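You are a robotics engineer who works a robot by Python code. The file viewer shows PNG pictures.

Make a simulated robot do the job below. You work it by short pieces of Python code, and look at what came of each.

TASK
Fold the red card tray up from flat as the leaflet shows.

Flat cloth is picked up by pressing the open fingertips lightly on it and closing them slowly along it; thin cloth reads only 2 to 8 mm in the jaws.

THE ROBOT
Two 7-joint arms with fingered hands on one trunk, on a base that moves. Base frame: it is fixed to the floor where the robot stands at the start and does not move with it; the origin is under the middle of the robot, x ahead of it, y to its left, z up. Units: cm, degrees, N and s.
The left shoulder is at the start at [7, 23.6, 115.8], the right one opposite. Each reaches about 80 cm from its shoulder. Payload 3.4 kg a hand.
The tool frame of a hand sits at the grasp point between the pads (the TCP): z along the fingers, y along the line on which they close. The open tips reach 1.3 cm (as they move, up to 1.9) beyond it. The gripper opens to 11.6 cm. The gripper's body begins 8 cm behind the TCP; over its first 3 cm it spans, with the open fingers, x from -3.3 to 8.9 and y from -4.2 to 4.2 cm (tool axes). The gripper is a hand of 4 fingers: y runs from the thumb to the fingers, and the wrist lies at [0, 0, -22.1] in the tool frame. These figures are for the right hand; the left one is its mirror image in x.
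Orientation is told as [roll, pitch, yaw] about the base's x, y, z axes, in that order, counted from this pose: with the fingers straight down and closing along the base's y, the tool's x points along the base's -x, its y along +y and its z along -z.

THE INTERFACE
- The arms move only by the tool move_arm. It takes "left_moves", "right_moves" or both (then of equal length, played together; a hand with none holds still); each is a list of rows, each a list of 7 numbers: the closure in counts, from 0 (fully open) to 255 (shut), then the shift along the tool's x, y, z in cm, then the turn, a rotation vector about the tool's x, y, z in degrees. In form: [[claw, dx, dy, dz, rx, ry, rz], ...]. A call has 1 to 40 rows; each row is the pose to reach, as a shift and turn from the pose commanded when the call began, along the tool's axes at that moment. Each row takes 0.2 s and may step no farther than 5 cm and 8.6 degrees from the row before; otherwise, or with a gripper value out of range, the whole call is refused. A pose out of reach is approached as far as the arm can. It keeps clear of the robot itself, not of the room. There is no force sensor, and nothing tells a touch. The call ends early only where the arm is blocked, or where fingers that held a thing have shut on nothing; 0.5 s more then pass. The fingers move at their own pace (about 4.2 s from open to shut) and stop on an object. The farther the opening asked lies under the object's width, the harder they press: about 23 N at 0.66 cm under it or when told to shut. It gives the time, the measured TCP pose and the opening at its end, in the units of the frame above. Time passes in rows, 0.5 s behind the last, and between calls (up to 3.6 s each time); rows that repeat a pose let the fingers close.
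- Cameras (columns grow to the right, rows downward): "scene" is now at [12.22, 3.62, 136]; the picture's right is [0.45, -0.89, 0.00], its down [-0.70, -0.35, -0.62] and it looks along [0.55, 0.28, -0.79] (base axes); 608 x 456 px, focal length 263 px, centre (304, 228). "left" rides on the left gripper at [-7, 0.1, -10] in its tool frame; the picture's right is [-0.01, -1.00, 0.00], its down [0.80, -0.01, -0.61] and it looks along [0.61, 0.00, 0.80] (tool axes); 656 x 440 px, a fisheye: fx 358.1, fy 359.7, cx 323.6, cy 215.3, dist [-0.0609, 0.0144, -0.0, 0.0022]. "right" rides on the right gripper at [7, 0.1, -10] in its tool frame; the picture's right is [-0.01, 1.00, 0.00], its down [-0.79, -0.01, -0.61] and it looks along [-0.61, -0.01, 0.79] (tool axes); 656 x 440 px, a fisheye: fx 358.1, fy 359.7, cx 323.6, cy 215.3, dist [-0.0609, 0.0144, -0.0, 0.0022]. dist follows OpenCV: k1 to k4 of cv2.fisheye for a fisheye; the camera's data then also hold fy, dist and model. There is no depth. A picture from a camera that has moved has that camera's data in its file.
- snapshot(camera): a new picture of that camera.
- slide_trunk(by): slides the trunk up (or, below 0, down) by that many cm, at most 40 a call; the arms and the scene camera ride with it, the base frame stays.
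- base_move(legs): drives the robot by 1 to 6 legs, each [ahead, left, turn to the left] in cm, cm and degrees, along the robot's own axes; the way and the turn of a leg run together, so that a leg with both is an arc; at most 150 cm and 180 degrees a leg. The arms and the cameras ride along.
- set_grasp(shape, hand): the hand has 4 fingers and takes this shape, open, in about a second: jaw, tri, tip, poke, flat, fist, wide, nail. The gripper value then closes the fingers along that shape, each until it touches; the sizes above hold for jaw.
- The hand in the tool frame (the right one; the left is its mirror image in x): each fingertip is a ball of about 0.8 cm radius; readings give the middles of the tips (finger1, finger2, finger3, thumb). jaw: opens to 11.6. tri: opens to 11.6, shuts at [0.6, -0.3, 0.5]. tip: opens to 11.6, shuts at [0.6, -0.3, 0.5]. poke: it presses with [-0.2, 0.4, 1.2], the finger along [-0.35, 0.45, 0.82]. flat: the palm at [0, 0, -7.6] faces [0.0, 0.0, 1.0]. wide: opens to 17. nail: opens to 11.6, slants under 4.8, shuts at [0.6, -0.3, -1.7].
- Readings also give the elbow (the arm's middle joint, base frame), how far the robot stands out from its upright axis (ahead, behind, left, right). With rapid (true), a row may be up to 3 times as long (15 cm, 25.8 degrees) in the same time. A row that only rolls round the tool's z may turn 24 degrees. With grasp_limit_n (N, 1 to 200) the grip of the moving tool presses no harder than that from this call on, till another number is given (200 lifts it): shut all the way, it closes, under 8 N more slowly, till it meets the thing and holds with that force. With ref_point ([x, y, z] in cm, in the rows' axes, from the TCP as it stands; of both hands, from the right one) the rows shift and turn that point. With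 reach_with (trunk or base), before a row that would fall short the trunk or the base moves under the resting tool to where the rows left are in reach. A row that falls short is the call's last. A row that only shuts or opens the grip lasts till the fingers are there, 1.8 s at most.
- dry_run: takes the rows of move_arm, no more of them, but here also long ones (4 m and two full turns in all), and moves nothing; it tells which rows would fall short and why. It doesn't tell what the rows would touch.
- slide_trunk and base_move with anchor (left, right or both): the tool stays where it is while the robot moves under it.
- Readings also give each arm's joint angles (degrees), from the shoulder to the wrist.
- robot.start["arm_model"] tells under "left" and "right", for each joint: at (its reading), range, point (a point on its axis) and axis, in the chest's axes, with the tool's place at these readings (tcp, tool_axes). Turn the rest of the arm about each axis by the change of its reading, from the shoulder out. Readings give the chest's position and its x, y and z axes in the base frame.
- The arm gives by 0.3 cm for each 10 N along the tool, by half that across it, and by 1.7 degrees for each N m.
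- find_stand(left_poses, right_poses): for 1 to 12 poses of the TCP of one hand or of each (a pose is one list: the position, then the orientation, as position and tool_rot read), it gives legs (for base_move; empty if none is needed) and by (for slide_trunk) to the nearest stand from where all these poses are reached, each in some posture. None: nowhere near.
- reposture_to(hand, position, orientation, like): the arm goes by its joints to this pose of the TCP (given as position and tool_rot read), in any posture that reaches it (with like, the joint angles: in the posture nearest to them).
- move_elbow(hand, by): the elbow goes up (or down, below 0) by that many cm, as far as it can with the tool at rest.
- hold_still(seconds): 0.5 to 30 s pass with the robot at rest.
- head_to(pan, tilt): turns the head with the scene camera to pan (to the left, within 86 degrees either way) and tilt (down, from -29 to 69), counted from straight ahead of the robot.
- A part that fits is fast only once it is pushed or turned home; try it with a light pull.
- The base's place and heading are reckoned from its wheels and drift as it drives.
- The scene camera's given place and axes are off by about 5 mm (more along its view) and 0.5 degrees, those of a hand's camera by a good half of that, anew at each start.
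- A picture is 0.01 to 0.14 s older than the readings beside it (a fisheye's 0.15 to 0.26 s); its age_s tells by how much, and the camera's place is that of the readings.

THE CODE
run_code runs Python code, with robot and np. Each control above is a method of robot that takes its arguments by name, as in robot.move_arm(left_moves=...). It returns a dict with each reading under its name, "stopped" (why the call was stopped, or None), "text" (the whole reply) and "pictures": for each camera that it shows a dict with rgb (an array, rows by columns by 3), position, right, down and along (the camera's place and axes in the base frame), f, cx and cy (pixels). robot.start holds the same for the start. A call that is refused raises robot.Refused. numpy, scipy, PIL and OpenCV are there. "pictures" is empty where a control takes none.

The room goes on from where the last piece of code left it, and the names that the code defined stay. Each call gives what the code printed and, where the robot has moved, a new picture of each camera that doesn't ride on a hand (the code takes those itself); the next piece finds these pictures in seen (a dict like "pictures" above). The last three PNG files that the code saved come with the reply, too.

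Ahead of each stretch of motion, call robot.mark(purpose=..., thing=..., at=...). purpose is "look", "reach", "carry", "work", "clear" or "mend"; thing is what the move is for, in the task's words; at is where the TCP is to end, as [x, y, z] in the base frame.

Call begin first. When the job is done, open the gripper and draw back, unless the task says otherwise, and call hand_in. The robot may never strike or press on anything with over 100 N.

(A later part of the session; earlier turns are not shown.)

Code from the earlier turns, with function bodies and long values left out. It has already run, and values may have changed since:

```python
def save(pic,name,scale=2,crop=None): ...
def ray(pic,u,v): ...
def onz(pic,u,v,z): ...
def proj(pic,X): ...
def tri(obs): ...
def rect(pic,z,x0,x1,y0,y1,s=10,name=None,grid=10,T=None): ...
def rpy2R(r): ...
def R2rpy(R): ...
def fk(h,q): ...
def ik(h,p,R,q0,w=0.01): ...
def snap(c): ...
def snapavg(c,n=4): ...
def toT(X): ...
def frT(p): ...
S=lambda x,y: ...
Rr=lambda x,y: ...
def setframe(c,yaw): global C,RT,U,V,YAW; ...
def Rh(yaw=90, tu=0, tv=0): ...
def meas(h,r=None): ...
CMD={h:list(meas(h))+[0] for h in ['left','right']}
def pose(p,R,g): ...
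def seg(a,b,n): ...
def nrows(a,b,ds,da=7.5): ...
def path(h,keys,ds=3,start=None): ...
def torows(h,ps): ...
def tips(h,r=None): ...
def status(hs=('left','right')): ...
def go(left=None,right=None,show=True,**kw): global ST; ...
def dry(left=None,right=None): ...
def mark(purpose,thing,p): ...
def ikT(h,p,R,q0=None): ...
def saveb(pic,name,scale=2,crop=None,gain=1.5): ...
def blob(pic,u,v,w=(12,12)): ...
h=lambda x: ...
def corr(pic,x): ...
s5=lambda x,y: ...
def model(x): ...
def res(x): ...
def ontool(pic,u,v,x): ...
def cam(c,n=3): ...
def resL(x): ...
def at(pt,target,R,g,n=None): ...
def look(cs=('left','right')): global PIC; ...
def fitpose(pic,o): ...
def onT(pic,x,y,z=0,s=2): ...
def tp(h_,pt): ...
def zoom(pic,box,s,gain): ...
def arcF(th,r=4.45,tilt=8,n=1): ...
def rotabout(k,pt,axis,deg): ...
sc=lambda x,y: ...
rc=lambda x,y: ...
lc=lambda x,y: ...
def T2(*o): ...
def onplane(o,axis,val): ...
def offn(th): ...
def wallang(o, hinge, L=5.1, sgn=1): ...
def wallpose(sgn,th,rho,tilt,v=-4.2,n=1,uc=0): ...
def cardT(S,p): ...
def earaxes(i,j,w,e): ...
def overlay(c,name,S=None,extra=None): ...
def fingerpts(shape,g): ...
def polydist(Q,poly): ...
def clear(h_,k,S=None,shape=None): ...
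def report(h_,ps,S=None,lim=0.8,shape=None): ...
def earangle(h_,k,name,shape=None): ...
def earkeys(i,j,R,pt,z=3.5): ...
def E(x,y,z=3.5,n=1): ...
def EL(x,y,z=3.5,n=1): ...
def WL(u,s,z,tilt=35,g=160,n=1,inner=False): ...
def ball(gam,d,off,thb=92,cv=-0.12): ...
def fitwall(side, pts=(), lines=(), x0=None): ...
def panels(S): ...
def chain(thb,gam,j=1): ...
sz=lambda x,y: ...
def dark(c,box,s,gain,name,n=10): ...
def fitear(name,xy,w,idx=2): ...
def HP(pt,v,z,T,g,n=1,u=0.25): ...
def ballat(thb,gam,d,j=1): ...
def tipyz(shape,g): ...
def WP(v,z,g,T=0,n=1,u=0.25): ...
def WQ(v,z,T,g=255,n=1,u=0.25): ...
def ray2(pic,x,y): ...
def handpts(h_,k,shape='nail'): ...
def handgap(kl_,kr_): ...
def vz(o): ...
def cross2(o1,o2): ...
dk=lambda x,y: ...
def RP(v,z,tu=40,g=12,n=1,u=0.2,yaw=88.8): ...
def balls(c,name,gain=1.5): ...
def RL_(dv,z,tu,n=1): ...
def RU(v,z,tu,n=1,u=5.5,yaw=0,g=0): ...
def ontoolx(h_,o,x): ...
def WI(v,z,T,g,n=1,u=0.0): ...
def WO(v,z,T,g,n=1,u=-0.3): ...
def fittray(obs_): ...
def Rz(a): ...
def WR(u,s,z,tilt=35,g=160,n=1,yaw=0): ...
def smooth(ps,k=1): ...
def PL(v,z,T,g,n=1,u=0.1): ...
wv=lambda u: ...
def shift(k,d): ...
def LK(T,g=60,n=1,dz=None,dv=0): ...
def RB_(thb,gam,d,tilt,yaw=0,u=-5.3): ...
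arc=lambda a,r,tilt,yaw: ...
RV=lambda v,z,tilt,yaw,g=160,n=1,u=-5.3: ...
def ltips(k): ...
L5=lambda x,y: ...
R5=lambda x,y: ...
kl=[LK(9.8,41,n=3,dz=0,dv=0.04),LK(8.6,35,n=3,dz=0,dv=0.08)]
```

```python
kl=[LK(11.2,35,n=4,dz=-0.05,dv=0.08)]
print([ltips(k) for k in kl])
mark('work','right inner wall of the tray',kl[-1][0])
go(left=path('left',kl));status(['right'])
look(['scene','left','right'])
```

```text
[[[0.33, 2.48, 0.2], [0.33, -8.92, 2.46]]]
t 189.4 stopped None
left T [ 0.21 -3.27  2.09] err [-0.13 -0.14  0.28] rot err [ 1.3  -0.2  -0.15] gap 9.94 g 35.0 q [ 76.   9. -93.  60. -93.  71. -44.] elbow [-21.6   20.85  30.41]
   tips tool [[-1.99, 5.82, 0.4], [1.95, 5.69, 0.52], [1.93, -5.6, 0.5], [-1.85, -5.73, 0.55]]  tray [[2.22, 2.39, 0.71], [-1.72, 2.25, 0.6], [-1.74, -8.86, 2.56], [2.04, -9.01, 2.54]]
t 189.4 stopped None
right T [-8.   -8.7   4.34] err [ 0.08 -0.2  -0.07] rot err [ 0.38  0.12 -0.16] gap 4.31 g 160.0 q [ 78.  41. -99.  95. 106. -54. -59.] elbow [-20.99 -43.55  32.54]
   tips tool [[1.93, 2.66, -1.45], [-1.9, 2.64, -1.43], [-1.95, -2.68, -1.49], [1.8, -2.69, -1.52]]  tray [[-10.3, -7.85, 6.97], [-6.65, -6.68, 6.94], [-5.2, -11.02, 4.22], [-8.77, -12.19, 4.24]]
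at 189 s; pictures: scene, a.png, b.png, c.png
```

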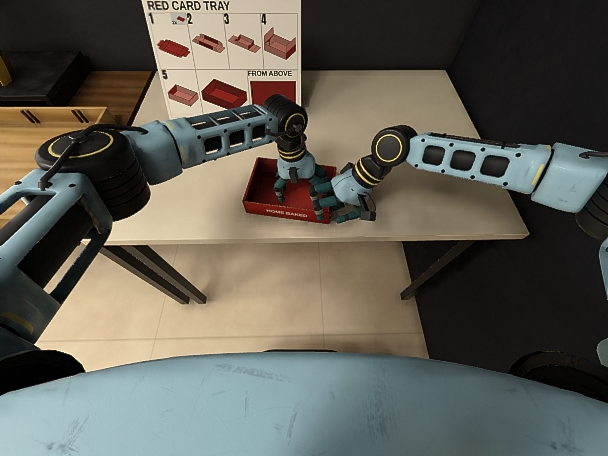

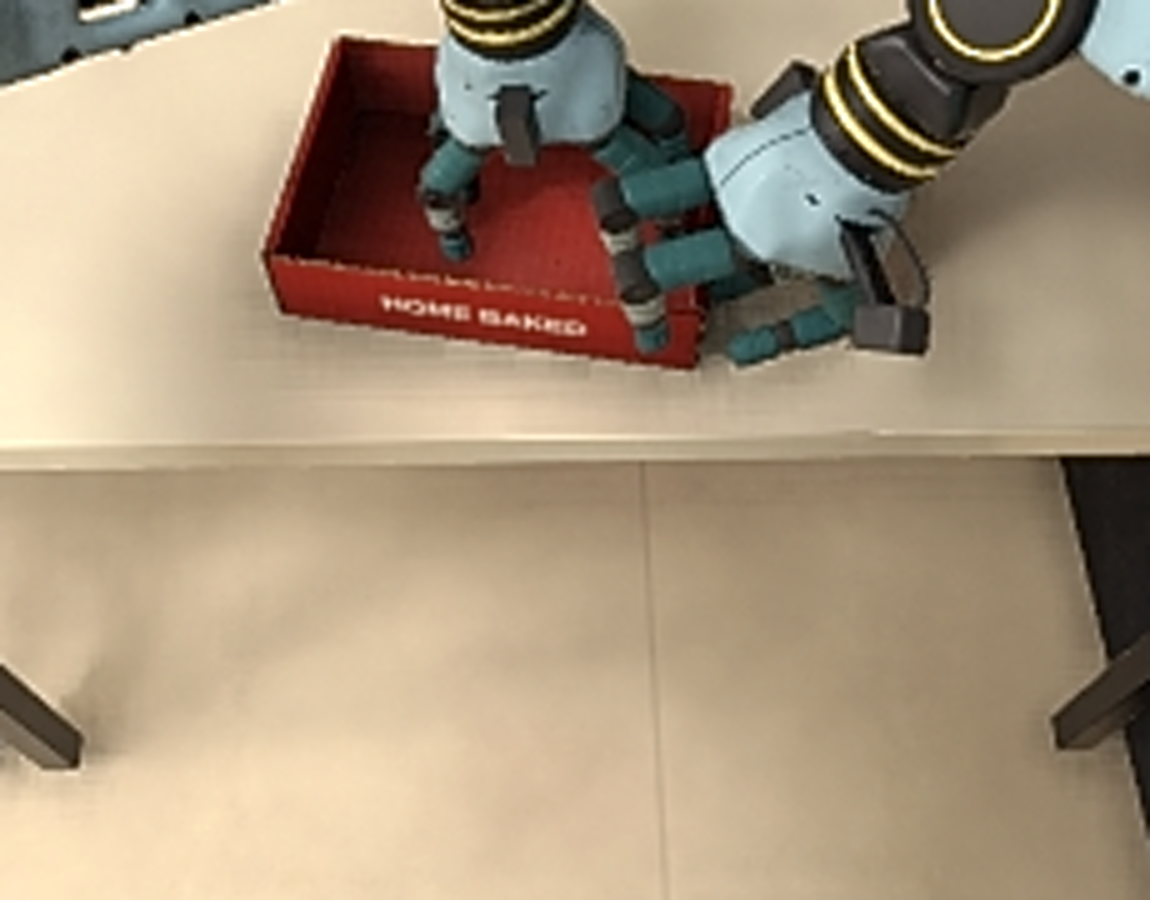

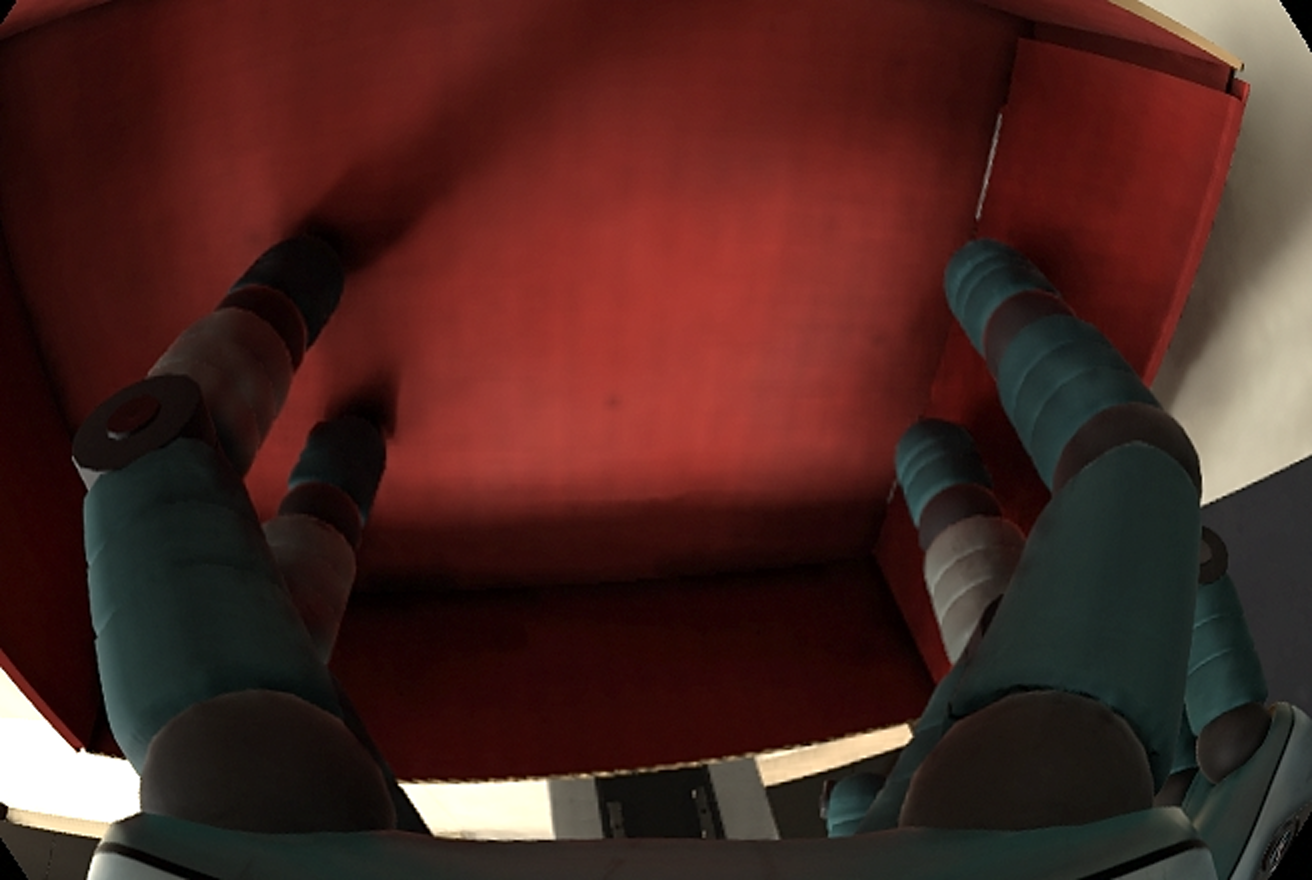

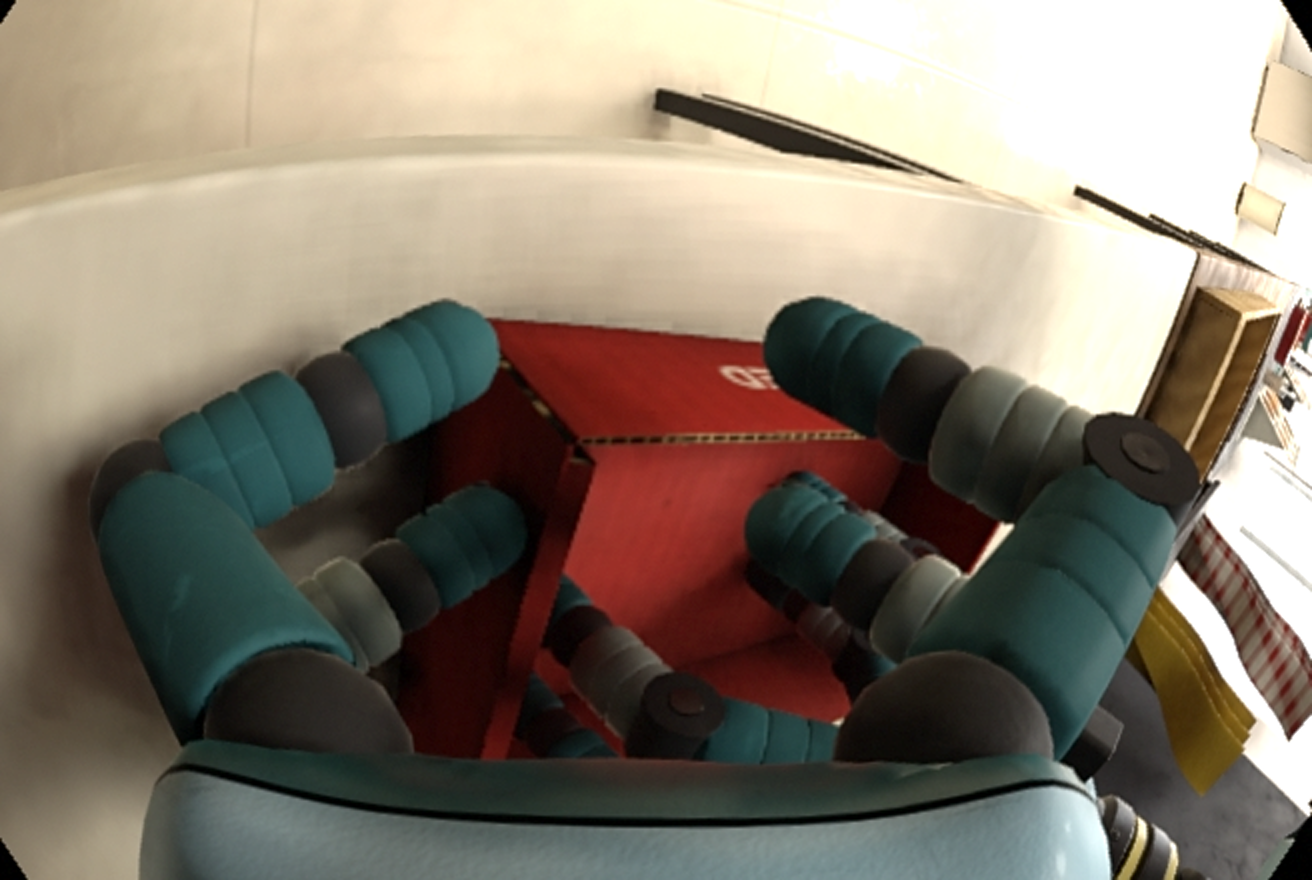

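```python
dark('left',(440,0,640,140),6,1.6,'a.png')
dark('left',(400,190,500,350),6,2.5,'b.png')
dark('right',(220,150,380,390),5,1.3,'c.png')
for n_,o,z in [('tab far a',lc(1000,113),-0.05),('tab far b',lc(978,218),-0.05),('tab near b',lc(888,502),-0.05),('ear corner floor',lc(1034,22),-0.1),('farwall top corner',lc(1243,68),5.0),('A',lc(1250,86),5.1)]:
    print(n_,onplane(o,2,z).round(2))
```

```text
tab far a [  4.62 -10.45  -0.05]
tab far b [  2.3  -10.35  -0.05]
tab near b [-5.41 -9.81 -0.05]
ear corner floor [  6.68 -11.08  -0.1 ]
farwall top corner [  7.09 -11.23   5.  ]
A [  6.87 -11.38   5.1 ]
at 189 s; pictures: a.png, b.png, c.png
```

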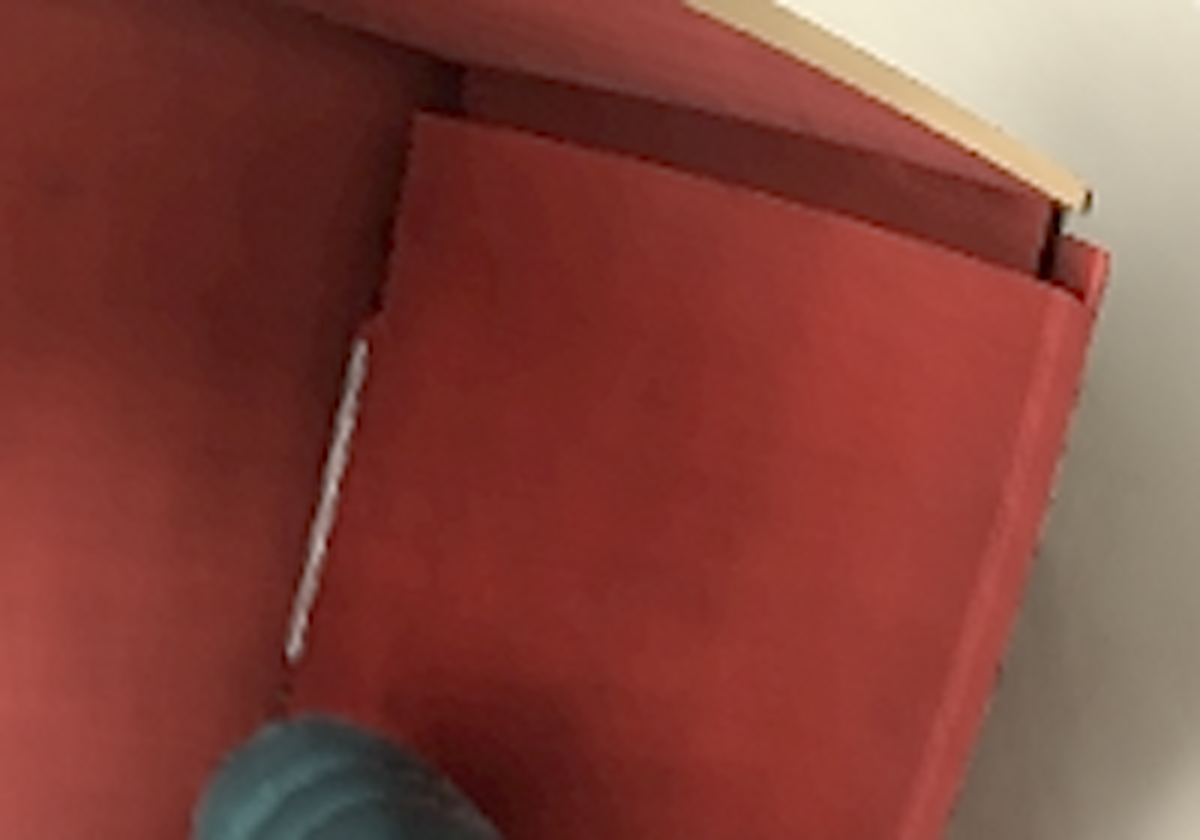

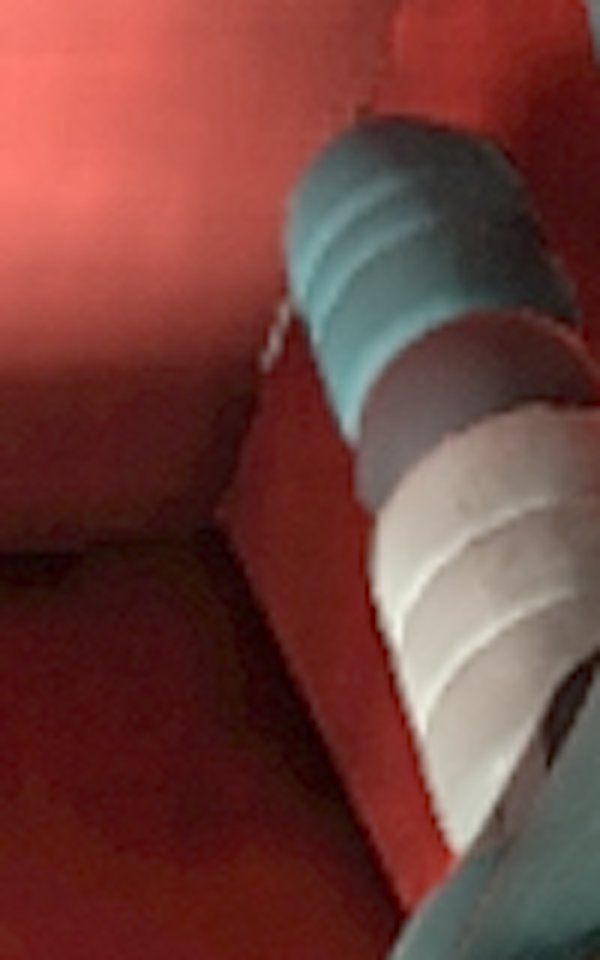

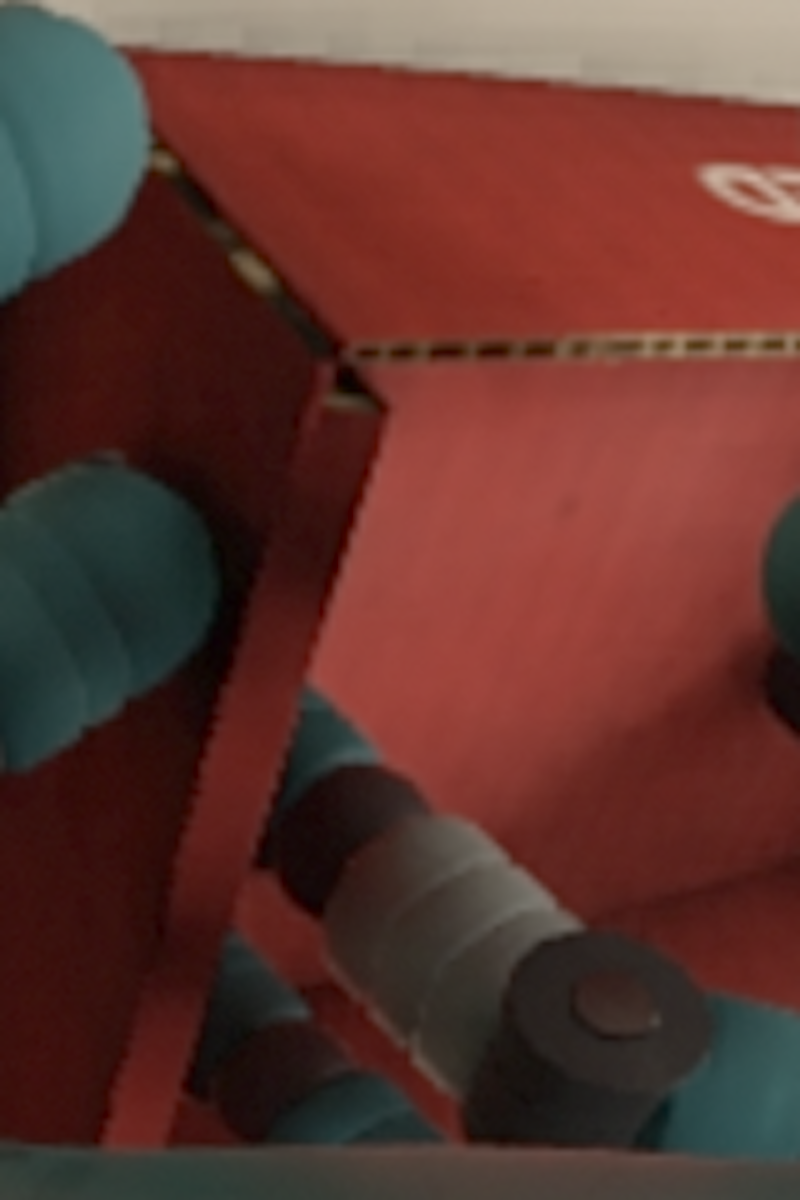

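```python
kl=[LK(11.2,27,n=3,dz=-0.12,dv=0.08),LK(8.6,27,n=4,dz=-0.1,dv=0.12)]
print([ltips(k) for k in kl])
mark('work','right inner wall of the tray',kl[-1][0])
go(left=path('left',kl));status(['right'])
look(['left'])
dark('left',(440,0,640,140),6,1.6,'b.png')
dark('right',(220,150,380,390),5,1.3,'c.png')
```

```text
[[[0.33, 2.45, 0.11], [0.33, -9.31, 2.44]], [[0.33, 2.46, 0.1], [0.33, -9.39, 1.89]]]
t 191.4 stopped None
left T [ 0.24 -3.37  1.83] err [-0.09  0.02  0.34] rot err [ 0.8  -0.   -0.06] gap 10.11 g 27.0 q [ 76.   7. -94.  58. -94.  72. -43.] elbow [-22.13  19.71  30.33]
   tips tool [[-1.89, 5.89, 0.45], [1.85, 6.07, 0.4], [1.89, -5.89, 0.48], [-1.74, -5.99, 0.43]]  tray [[2.14, 2.4, 0.59], [-1.6, 2.59, 0.61], [-1.65, -9.27, 2.16], [1.98, -9.37, 2.22]]
t 191.4 stopped None
right T [-7.99 -8.67  4.35] err [ 0.09 -0.17 -0.06] rot err [ 0.16  0.16 -0.26] gap 4.33 g 160.0 q [ 78.  41. -99.  95. 106. -54. -59.] elbow [-20.99 -43.55  32.54]
   tips tool [[1.93, 2.66, -1.45], [-1.9, 2.64, -1.43], [-1.95, -2.68, -1.49], [1.8, -2.69, -1.52]]  tray [[-10.28, -7.81, 6.98], [-6.63, -6.65, 6.94], [-5.19, -11.0, 4.24], [-8.76, -12.16, 4.26]]
at 191 s; pictures: scene, a.png, b.png, c.png
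```

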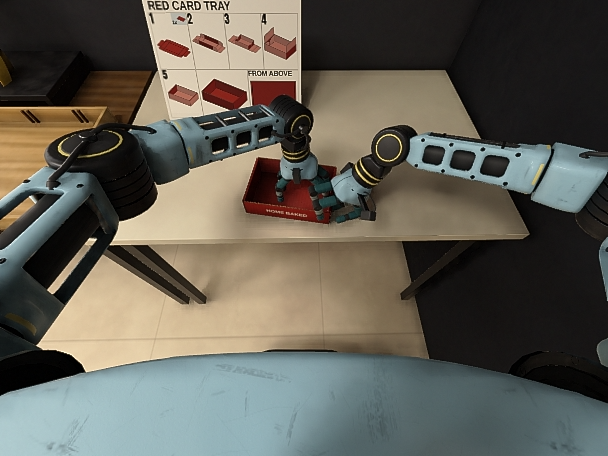

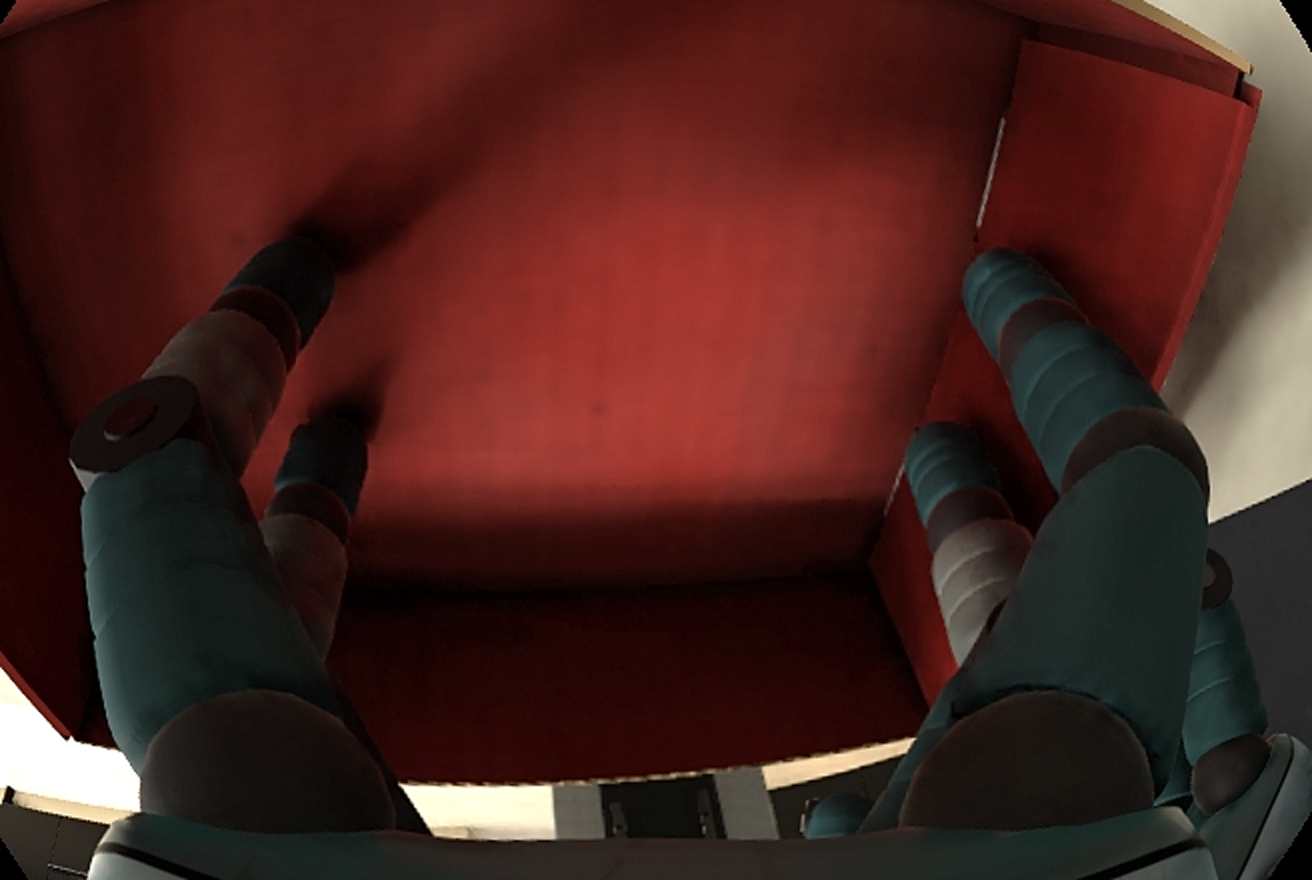

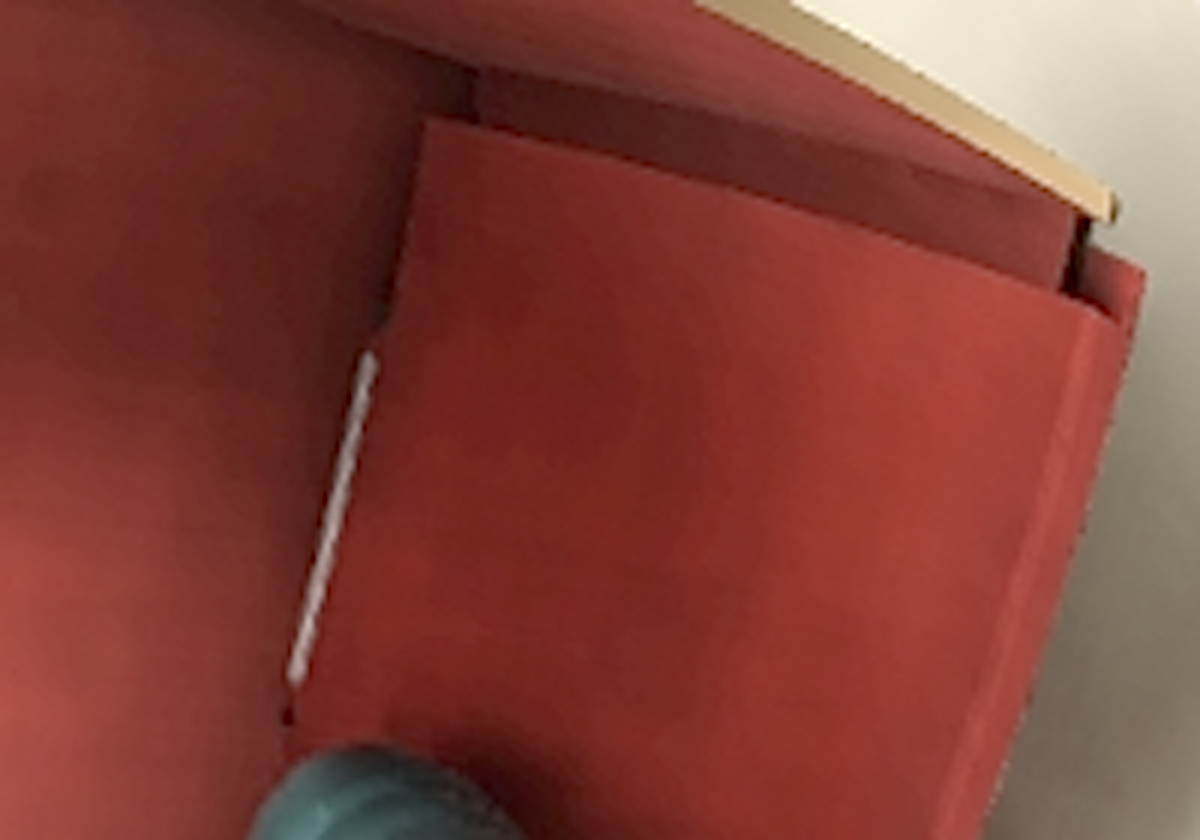

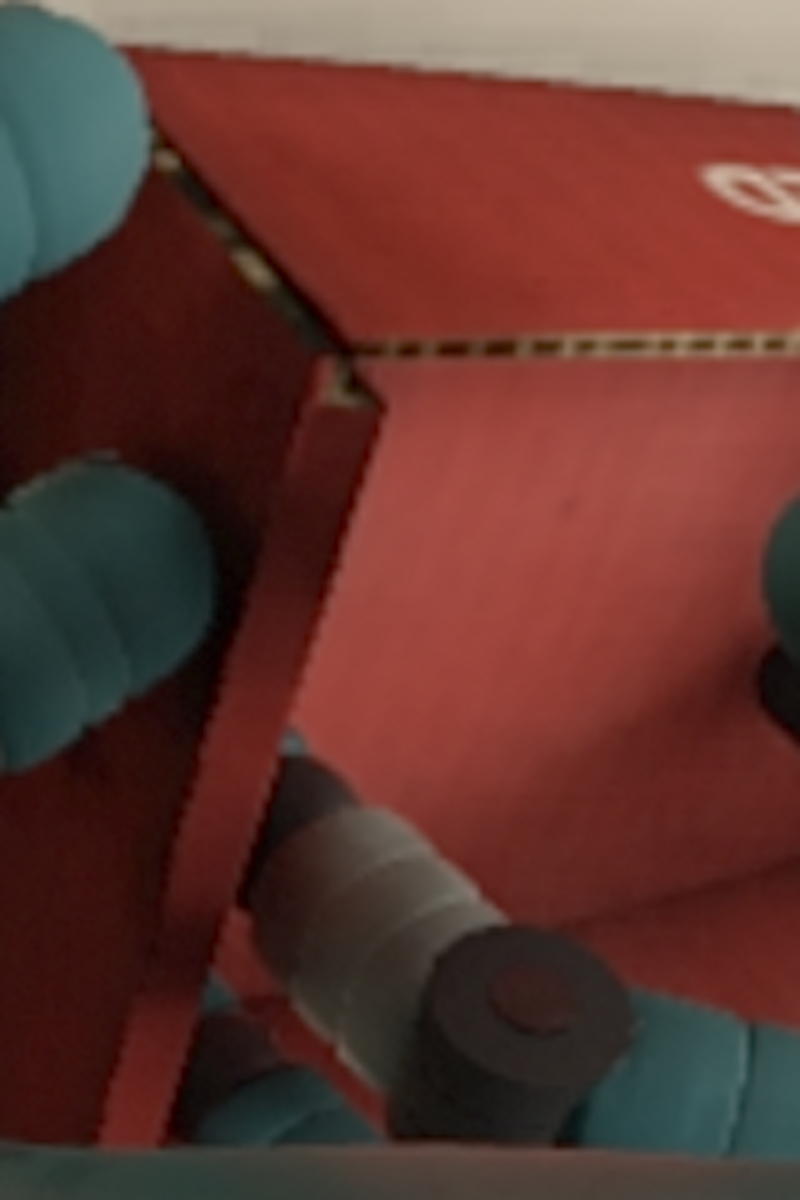

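```python
dark('left',(470,45,530,130),12,2.2,'a.png',n=20)
dark('left',(425,195,475,295),11,3.0,'b.png',n=20)
look(['scene'][:0])
for n_,o,z in [('tab far a',lc(1003,118),-0.05),('tab far b',lc(979,226),-0.05),('tab near b',lc(886,513),-0.05),('ear corner floor',lc(1037,23),-0.1),('farwall top corner',lc(1252,70),5.0),('A',lc(1261,91),5.1)]:
    print(n_,onplane(o,2,z).round(2))
```

```text
tab far a [  4.54 -10.14  -0.05]
tab far b [  2.27 -10.02  -0.05]
tab near b [-5.25 -9.5  -0.05]
ear corner floor [  6.57 -10.7   -0.1 ]
farwall top corner [  6.97 -10.76   5.  ]
A [  6.74 -10.94   5.1 ]
at 191 s; pictures: a.png, b.png
```

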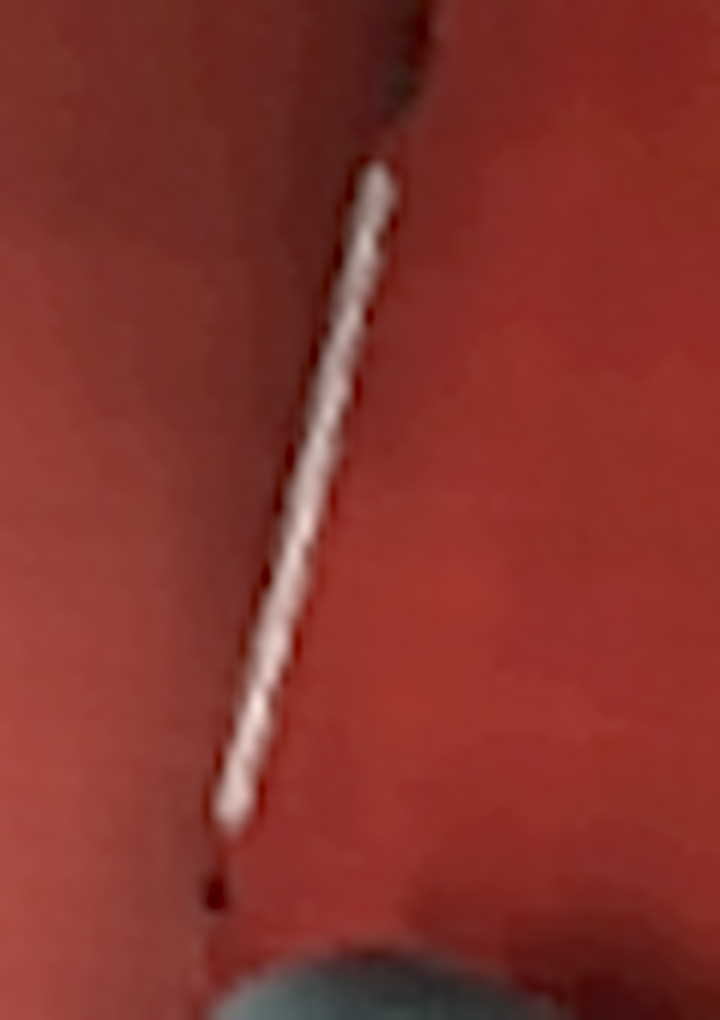

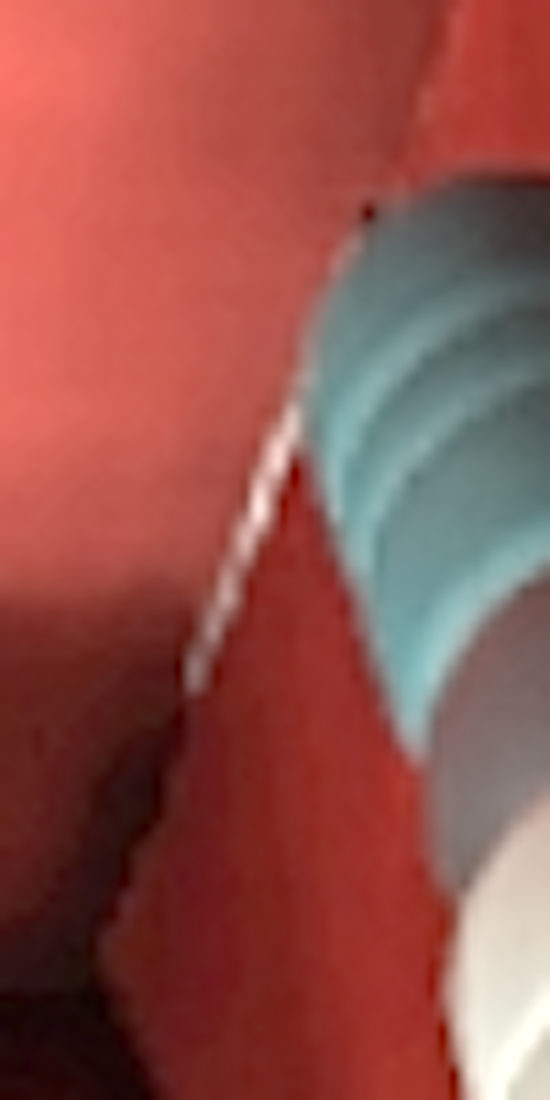

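```python
kl=[LK(8.6,19,n=3,dz=-0.15,dv=0.12),LK(6.8,19,n=3,dz=-0.12,dv=0.12)]
print([ltips(k) for k in kl],handgap(kl[-1],CMD['right']))
mark('work','right inner wall of the tray',kl[-1][0])
go(left=path('left',kl));status(['right'])
look(['left'])
dark('left',(440,0,640,140),6,1.6,'b.png')
dark('right',(220,150,380,390),5,1.3,'c.png')
```

```text
[[[0.33, 2.43, 0.03], [0.33, -9.78, 1.88]], [[0.33, 2.4, 0.04], [0.33, -9.85, 1.5]]] (1.97, 6, 1)
t 193.2 stopped None
left T [ 0.28 -3.3   1.63] err [-0.06  0.37  0.36] rot err [ 0.6   0.2  -0.36] gap 10.63 g 19.0 q [ 76.   5. -95.  56. -94.  73. -44.] elbow [-21.76  18.95  30.79]
   tips tool [[-1.98, 6.57, 0.34], [1.93, 6.01, 0.47], [1.9, -5.96, 0.42], [-1.79, -6.16, 0.5]]  tray [[2.29, 3.19, 0.58], [-1.62, 2.64, 0.52], [-1.66, -9.25, 1.87], [2.03, -9.48, 1.8]]
t 193.2 stopped None
right T [-7.99 -8.7   4.36] err [ 0.09 -0.2  -0.05] rot err [ 0.06  0.13 -0.46] gap 4.33 g 160.0 q [ 78.  41. -99.  95. 106. -54. -58.] elbow [-20.99 -43.55  32.54]
   tips tool [[1.93, 2.66, -1.45], [-1.9, 2.64, -1.43], [-1.93, -2.77, -1.44], [1.8, -2.69, -1.52]]  tray [[-10.29, -7.83, 6.98], [-6.63, -6.68, 6.95], [-5.21, -11.09, 4.16], [-8.77, -12.19, 4.28]]
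at 193 s; pictures: scene, a.png, b.png, c.png
```

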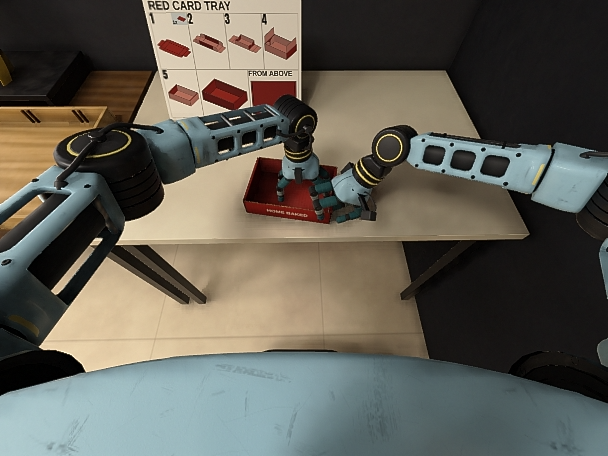

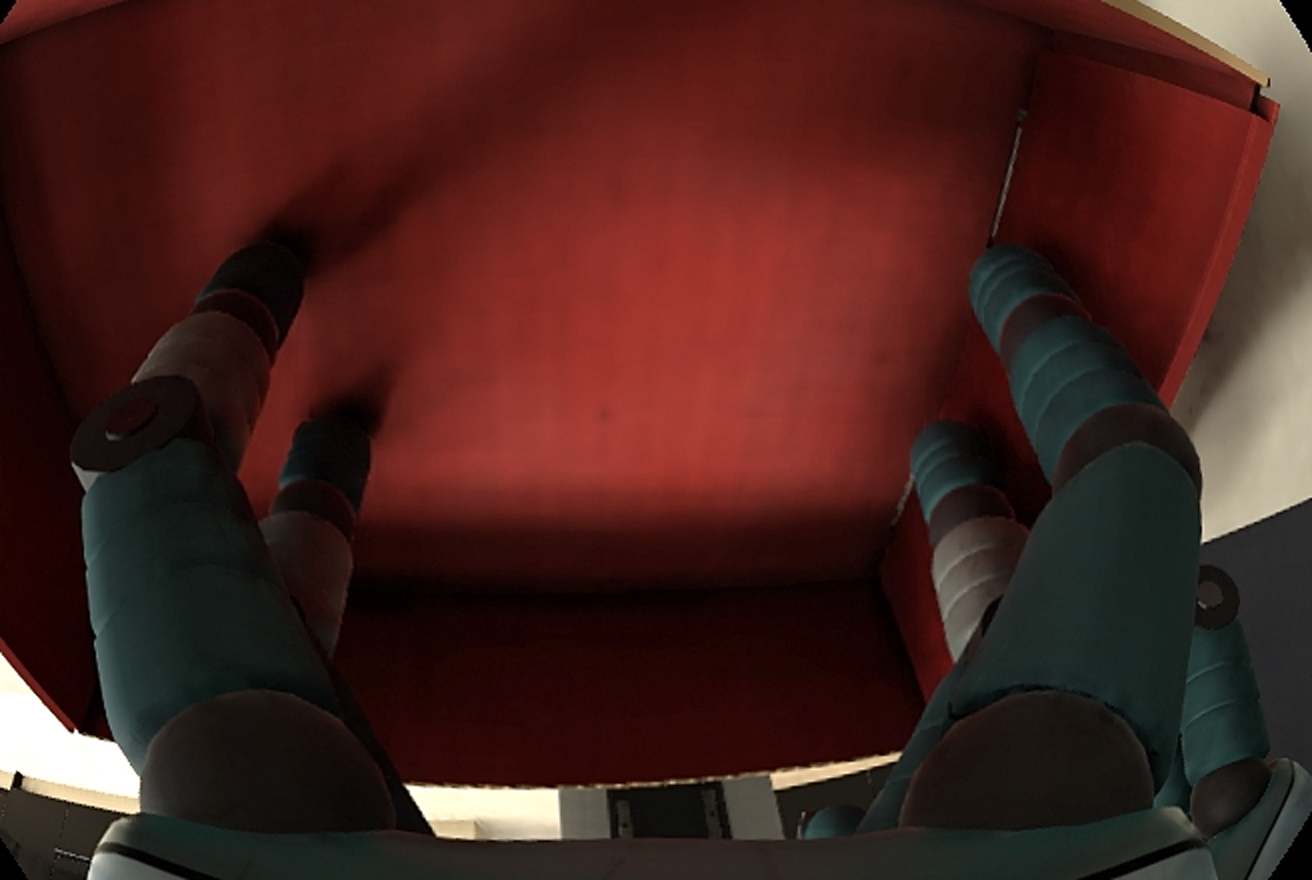

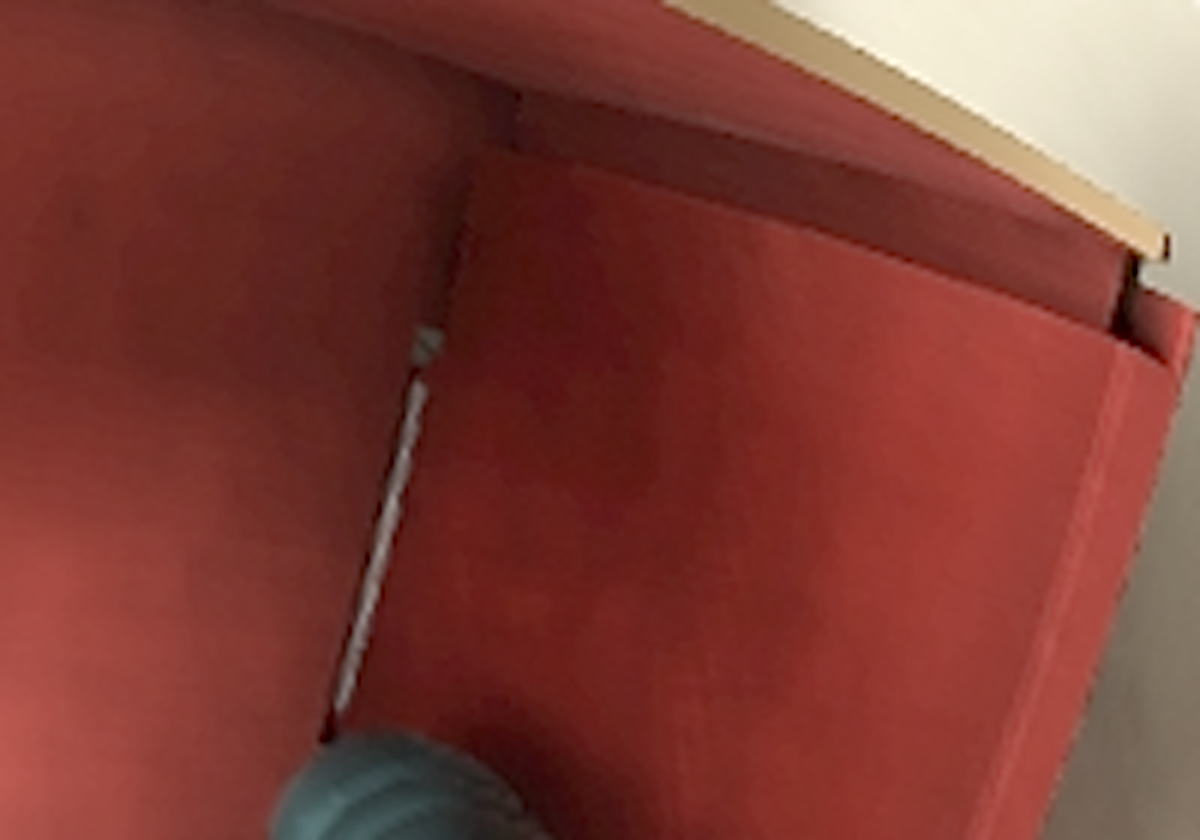

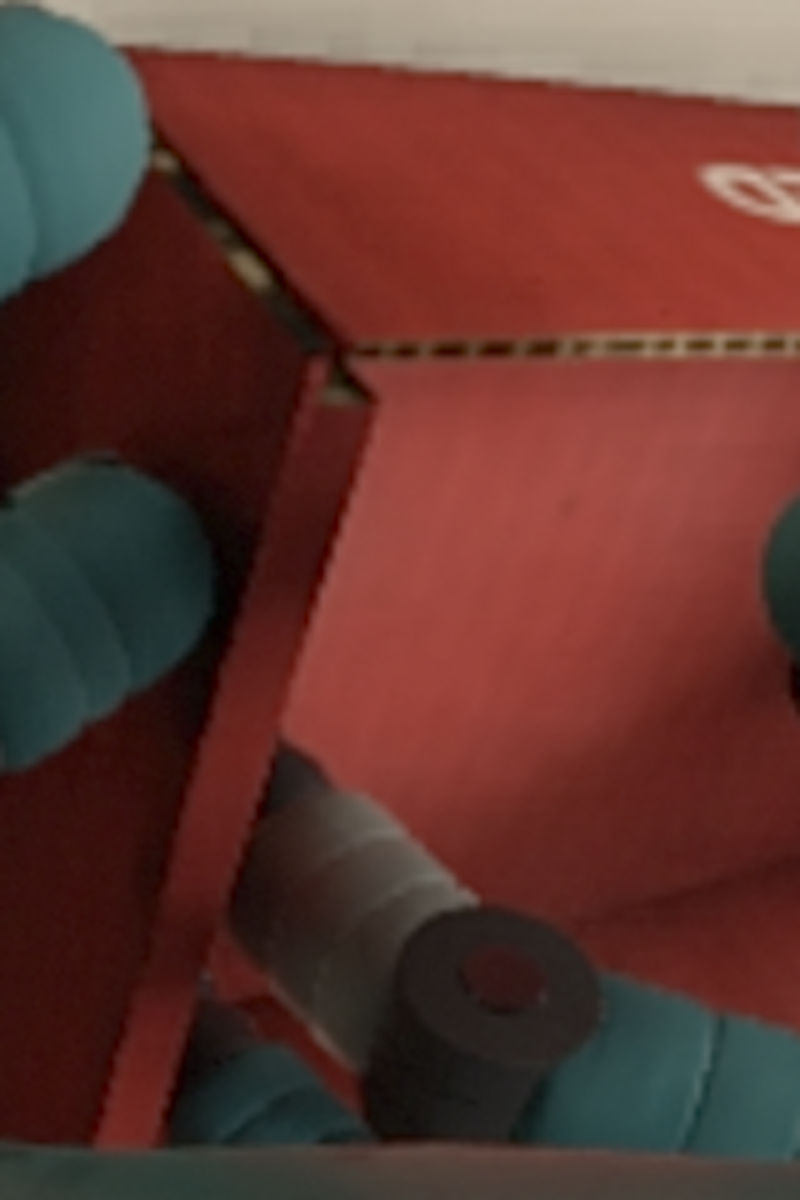

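```python
for n_,o,z in [('A',R5(312,360),5.15),('A',R5(97,1145),5.15),('B',R5(378,402),5.35),('B',R5(150,1145),5.35),('nearwall corner',R5(345,350),5.0)]:
    print(n_,onplane(o,2,z).round(2))
kL=LK(6.8,19,dz=-0.12,dv=0.3)
for u in (-5.3,-4.5,-3.8):
  for tilt in (22,28):
    for yaw in (10,18,25):
        k=RV(-9.5,5.2,tilt,yaw,238,u=u)
        print(u,tilt,yaw,handgap(kL,k),handgap(kL,RV(-9.5,6.8,tilt,yaw,238,u=u)))
print(fingerpts('nail',238).round(2))
```

```text
A [ -7.43 -10.23   5.15]
A [  1.09 -10.82   5.15]
B [-7.2  -9.8   5.35]
B [  1.   -10.37   5.35]
nearwall corner [-7.38 -9.91  5.  ]
-5.3 22 10 (0.68, 6, 1) (0.78, 6, 1)
-5.3 22 18 (1.29, 6, 1) (1.37, 6, 1)
-5.3 22 25 (1.87, 6, 1) (1.95, 6, 1)
-5.3 28 10 (1.04, 6, 1) (1.21, 6, 1)
-5.3 28 18 (1.53, 6, 1) (1.68, 6, 1)
-5.3 28 25 (1.88, 2, 2) (2.01, 2, 2)
-4.5 22 10 (0.23, 6, 1) (0.34, 6, 1)
-4.5 22 18 (0.74, 6, 1) (0.84, 6, 1)
-4.5 22 25 (1.19, 2, 2) (1.31, 2, 2)
-4.5 28 10 (0.67, 6, 1) (0.86, 6, 1)
-4.5 28 18 (1.07, 6, 1) (1.24, 6, 1)
-4.5 28 25 (1.18, 2, 2) (1.31, 2, 2)
-3.8 22 10 (-0.0, 6, 1) (0.12, 6, 1)
-3.8 22 18 (0.37, 6, 1) (0.48, 6, 1)
-3.8 22 25 (0.58, 2, 2) (0.69, 2, 2)
-3.8 28 10 (0.37, 5, 1) (0.37, 5, 1)
-3.8 28 18 (0.59, 2, 2) (0.69, 2, 2)
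-3.8 28 25 (0.57, 2, 2) (0.69, 2, 2)
[[ 1.9   1.19 -1.71  0.8   0.  ]
 [ 1.9   1.6  -1.98  0.83  0.  ]
 [ 1.9   2.02 -2.26  0.86  0.  ]
 [ 1.9   2.44 -2.53  0.89  0.  ]
 [ 1.9   2.86 -2.8   0.92  0.  ]
 [ 1.9   3.28 -3.08  0.95  0.  ]
 [ 1.9   3.7  -3.35  0.98  0.  ]
 [ 1.9   4.12 -3.62  1.01  0.  ]
 [ 1.9   4.54 -3.9   1.04  0.  ]
 [ 1.9   4.95 -4.17  1.07  0.  ]
 [ 1.9   5.37 -4.44  1.1   0.  ]
 [ 1.9   4.76 -5.15  1.2   0.  ]
 [ 1.9   4.14 -5.87  1.2   0.  ]
 [ 1.9   3.53 -6.58  1.2   0.  ]
 [ 1.9   2.91 -7.29  1.2   0.  ]
 [ 1.9   2.3  -8.    1.2   0.  ]
 [-1.9   1.19 -1.71  0.8   1.  ]
 [-1.9   1.6  -1.98  0.83  1.  ]
 [-1.9   2.02 -2.26  0.86  1.  ]
 [-1.9   2.44 -2.53  0.89  1.  ]
 [-1.9   2.86 -2.8   0.92  1.  ]
 [-1.9   3.28 -3.08  0.95  1.  ]
 [-1.9   3.7  -3.35  0.98  1.  ]
 [-1.9   4.12 -3.62  1.01  1.  ]
 [-1.9   4.54 -3.9   1.04  1.  ]
 [-1.9   4.95 -4.17  1.07  1.  ]
 [-1.9   5.37 -4.44  1.1   1.  ]
 [-1.9   4.76 -5.15  1.2   1.  ]
 [-1.9   4.14 -5.87  1.2   1.  ]
 [-1.9   3.53 -6.58  1.2   1.  ]
 [-1.9   2.91 -7.29  1.2   1.  ]
 [-1.9   2.3  -8.    1.2   1.  ]
 [-1.9  -1.19 -1.71  0.8   2.  ]
 [-1.9  -1.6  -1.98  0.83  2.  ]
 [-1.9  -2.02 -2.26  0.86  2.  ]
 [-1.9  -2.44 -2.53  0.89  2.  ]
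 [-1.9  -2.86 -2.8   0.92  2.  ]
 [-1.9  -3.28 -3.08  0.95  2.  ]
 [-1.9  -3.7  -3.35  0.98  2.  ]
 [-1.9  -4.12 -3.62  1.01  2.  ]
 [-1.9  -4.54 -3.9   1.04  2.  ]
 [-1.9  -4.95 -4.17  1.07  2.  ]
 [-1.9  -5.37 -4.44  1.1   2.  ]
 [-1.9  -4.76 -5.15  1.2   2.  ]
 [-1.9  -4.14 -5.87  1.2   2.  ]
 [-1.9  -3.53 -6.58  1.2   2.  ]
 [-1.9  -2.91 -7.29  1.2   2.  ]
 [-1.9  -2.3  -8.    1.2   2.  ]
 [ 1.9  -1.19 -1.71  0.8   3.  ]
 [ 1.9  -1.6  -1.98  0.83  3.  ]
 [ 1.9  -2.02 -2.26  0.86  3.  ]
 [ 1.9  -2.44 -2.53  0.89  3.  ]
 [ 1.9  -2.86 -2.8   0.92  3.  ]
 [ 1.9  -3.28 -3.08  0.95  3.  ]
 [ 1.9  -3.7  -3.35  0.98  3.  ]
 [ 1.9  -4.12 -3.62  1.01  3.  ]
 [ 1.9  -4.54 -3.9   1.04  3.  ]
 [ 1.9  -4.95 -4.17  1.07  3.  ]
 [ 1.9  -5.37 -4.44  1.1   3.  ]
 [ 1.9  -4.76 -5.15  1.2   3.  ]
 [ 1.9  -4.14 -5.87  1.2   3.  ]
 [ 1.9  -3.53 -6.58  1.2   3.  ]
 [ 1.9  -2.91 -7.29  1.2   3.  ]
 [ 1.9  -2.3  -8.    1.2   3.  ]]
at 193 s; pictures: none, as the robot has not moved
```

```python
kr=[RV(-11.5,5.0,30,18,160,n=2),RV(-11.3,7.0,28,19,178,n=2),RV(-10.1,7.3,26,21,216,n=3,u=-5.2),RV(-9.5,6.9,24,22,238,n=2,u=-5.1),RV(-9.5,6.4,24,22,238,n=2,u=-5.1),RV(-9.5,5.3,24,22,238,n=5,u=-5.1)]
pr=smooth(path('right',kr));pl=path('left',[LK(6.8,19,n=2,dz=-0.12,dv=0.3)])
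print(min(handgap(pl[-1],k) for k in pr))
mark('work','top of the right inner wall',kr[-1][0])
go(left=pl,right=pr)
look(['left','right'])
dark('left',(440,0,640,140),6,1.6,'c.png')
```

```text
(1.52, 6, 1)
t 197.0 stopped None
left T [ 0.39 -3.44  1.59] err [0.05 0.04 0.32] rot err [ 1.4   0.1  -0.36] gap 10.66 g 19.0 q [ 76.   5. -95.  56. -94.  73. -43.] elbow [-21.82  18.59  30.71]
   tips tool [[-2.0, 6.2, 0.43], [1.89, 6.27, 0.46], [1.93, -6.4, 0.45], [-1.93, -6.22, 0.43]]  tray [[2.42, 2.68, 0.58], [-1.47, 2.77, 0.55], [-1.58, -9.84, 1.75], [2.28, -9.69, 1.75]]
right T [-7.54 -8.7   4.36] err [-0.02 -0.14  0.14] rot err [ 0.33 -0.3  -0.16] gap 0.84 g 238.0 q [  81.   37. -100.   94.  102.  -59.  -56.] elbow [-19.81 -42.04  33.26]
   tips tool [[1.92, 1.23, -1.76], [-1.91, 1.24, -1.71], [-1.88, -1.05, -1.87], [1.77, -1.19, -1.64]]  tray [[-9.49, -9.05, 6.46], [-5.95, -7.6, 6.44], [-5.17, -9.61, 5.65], [-8.54, -11.0, 5.36]]
at 197 s; pictures: scene, a.png, b.png, c.png
```

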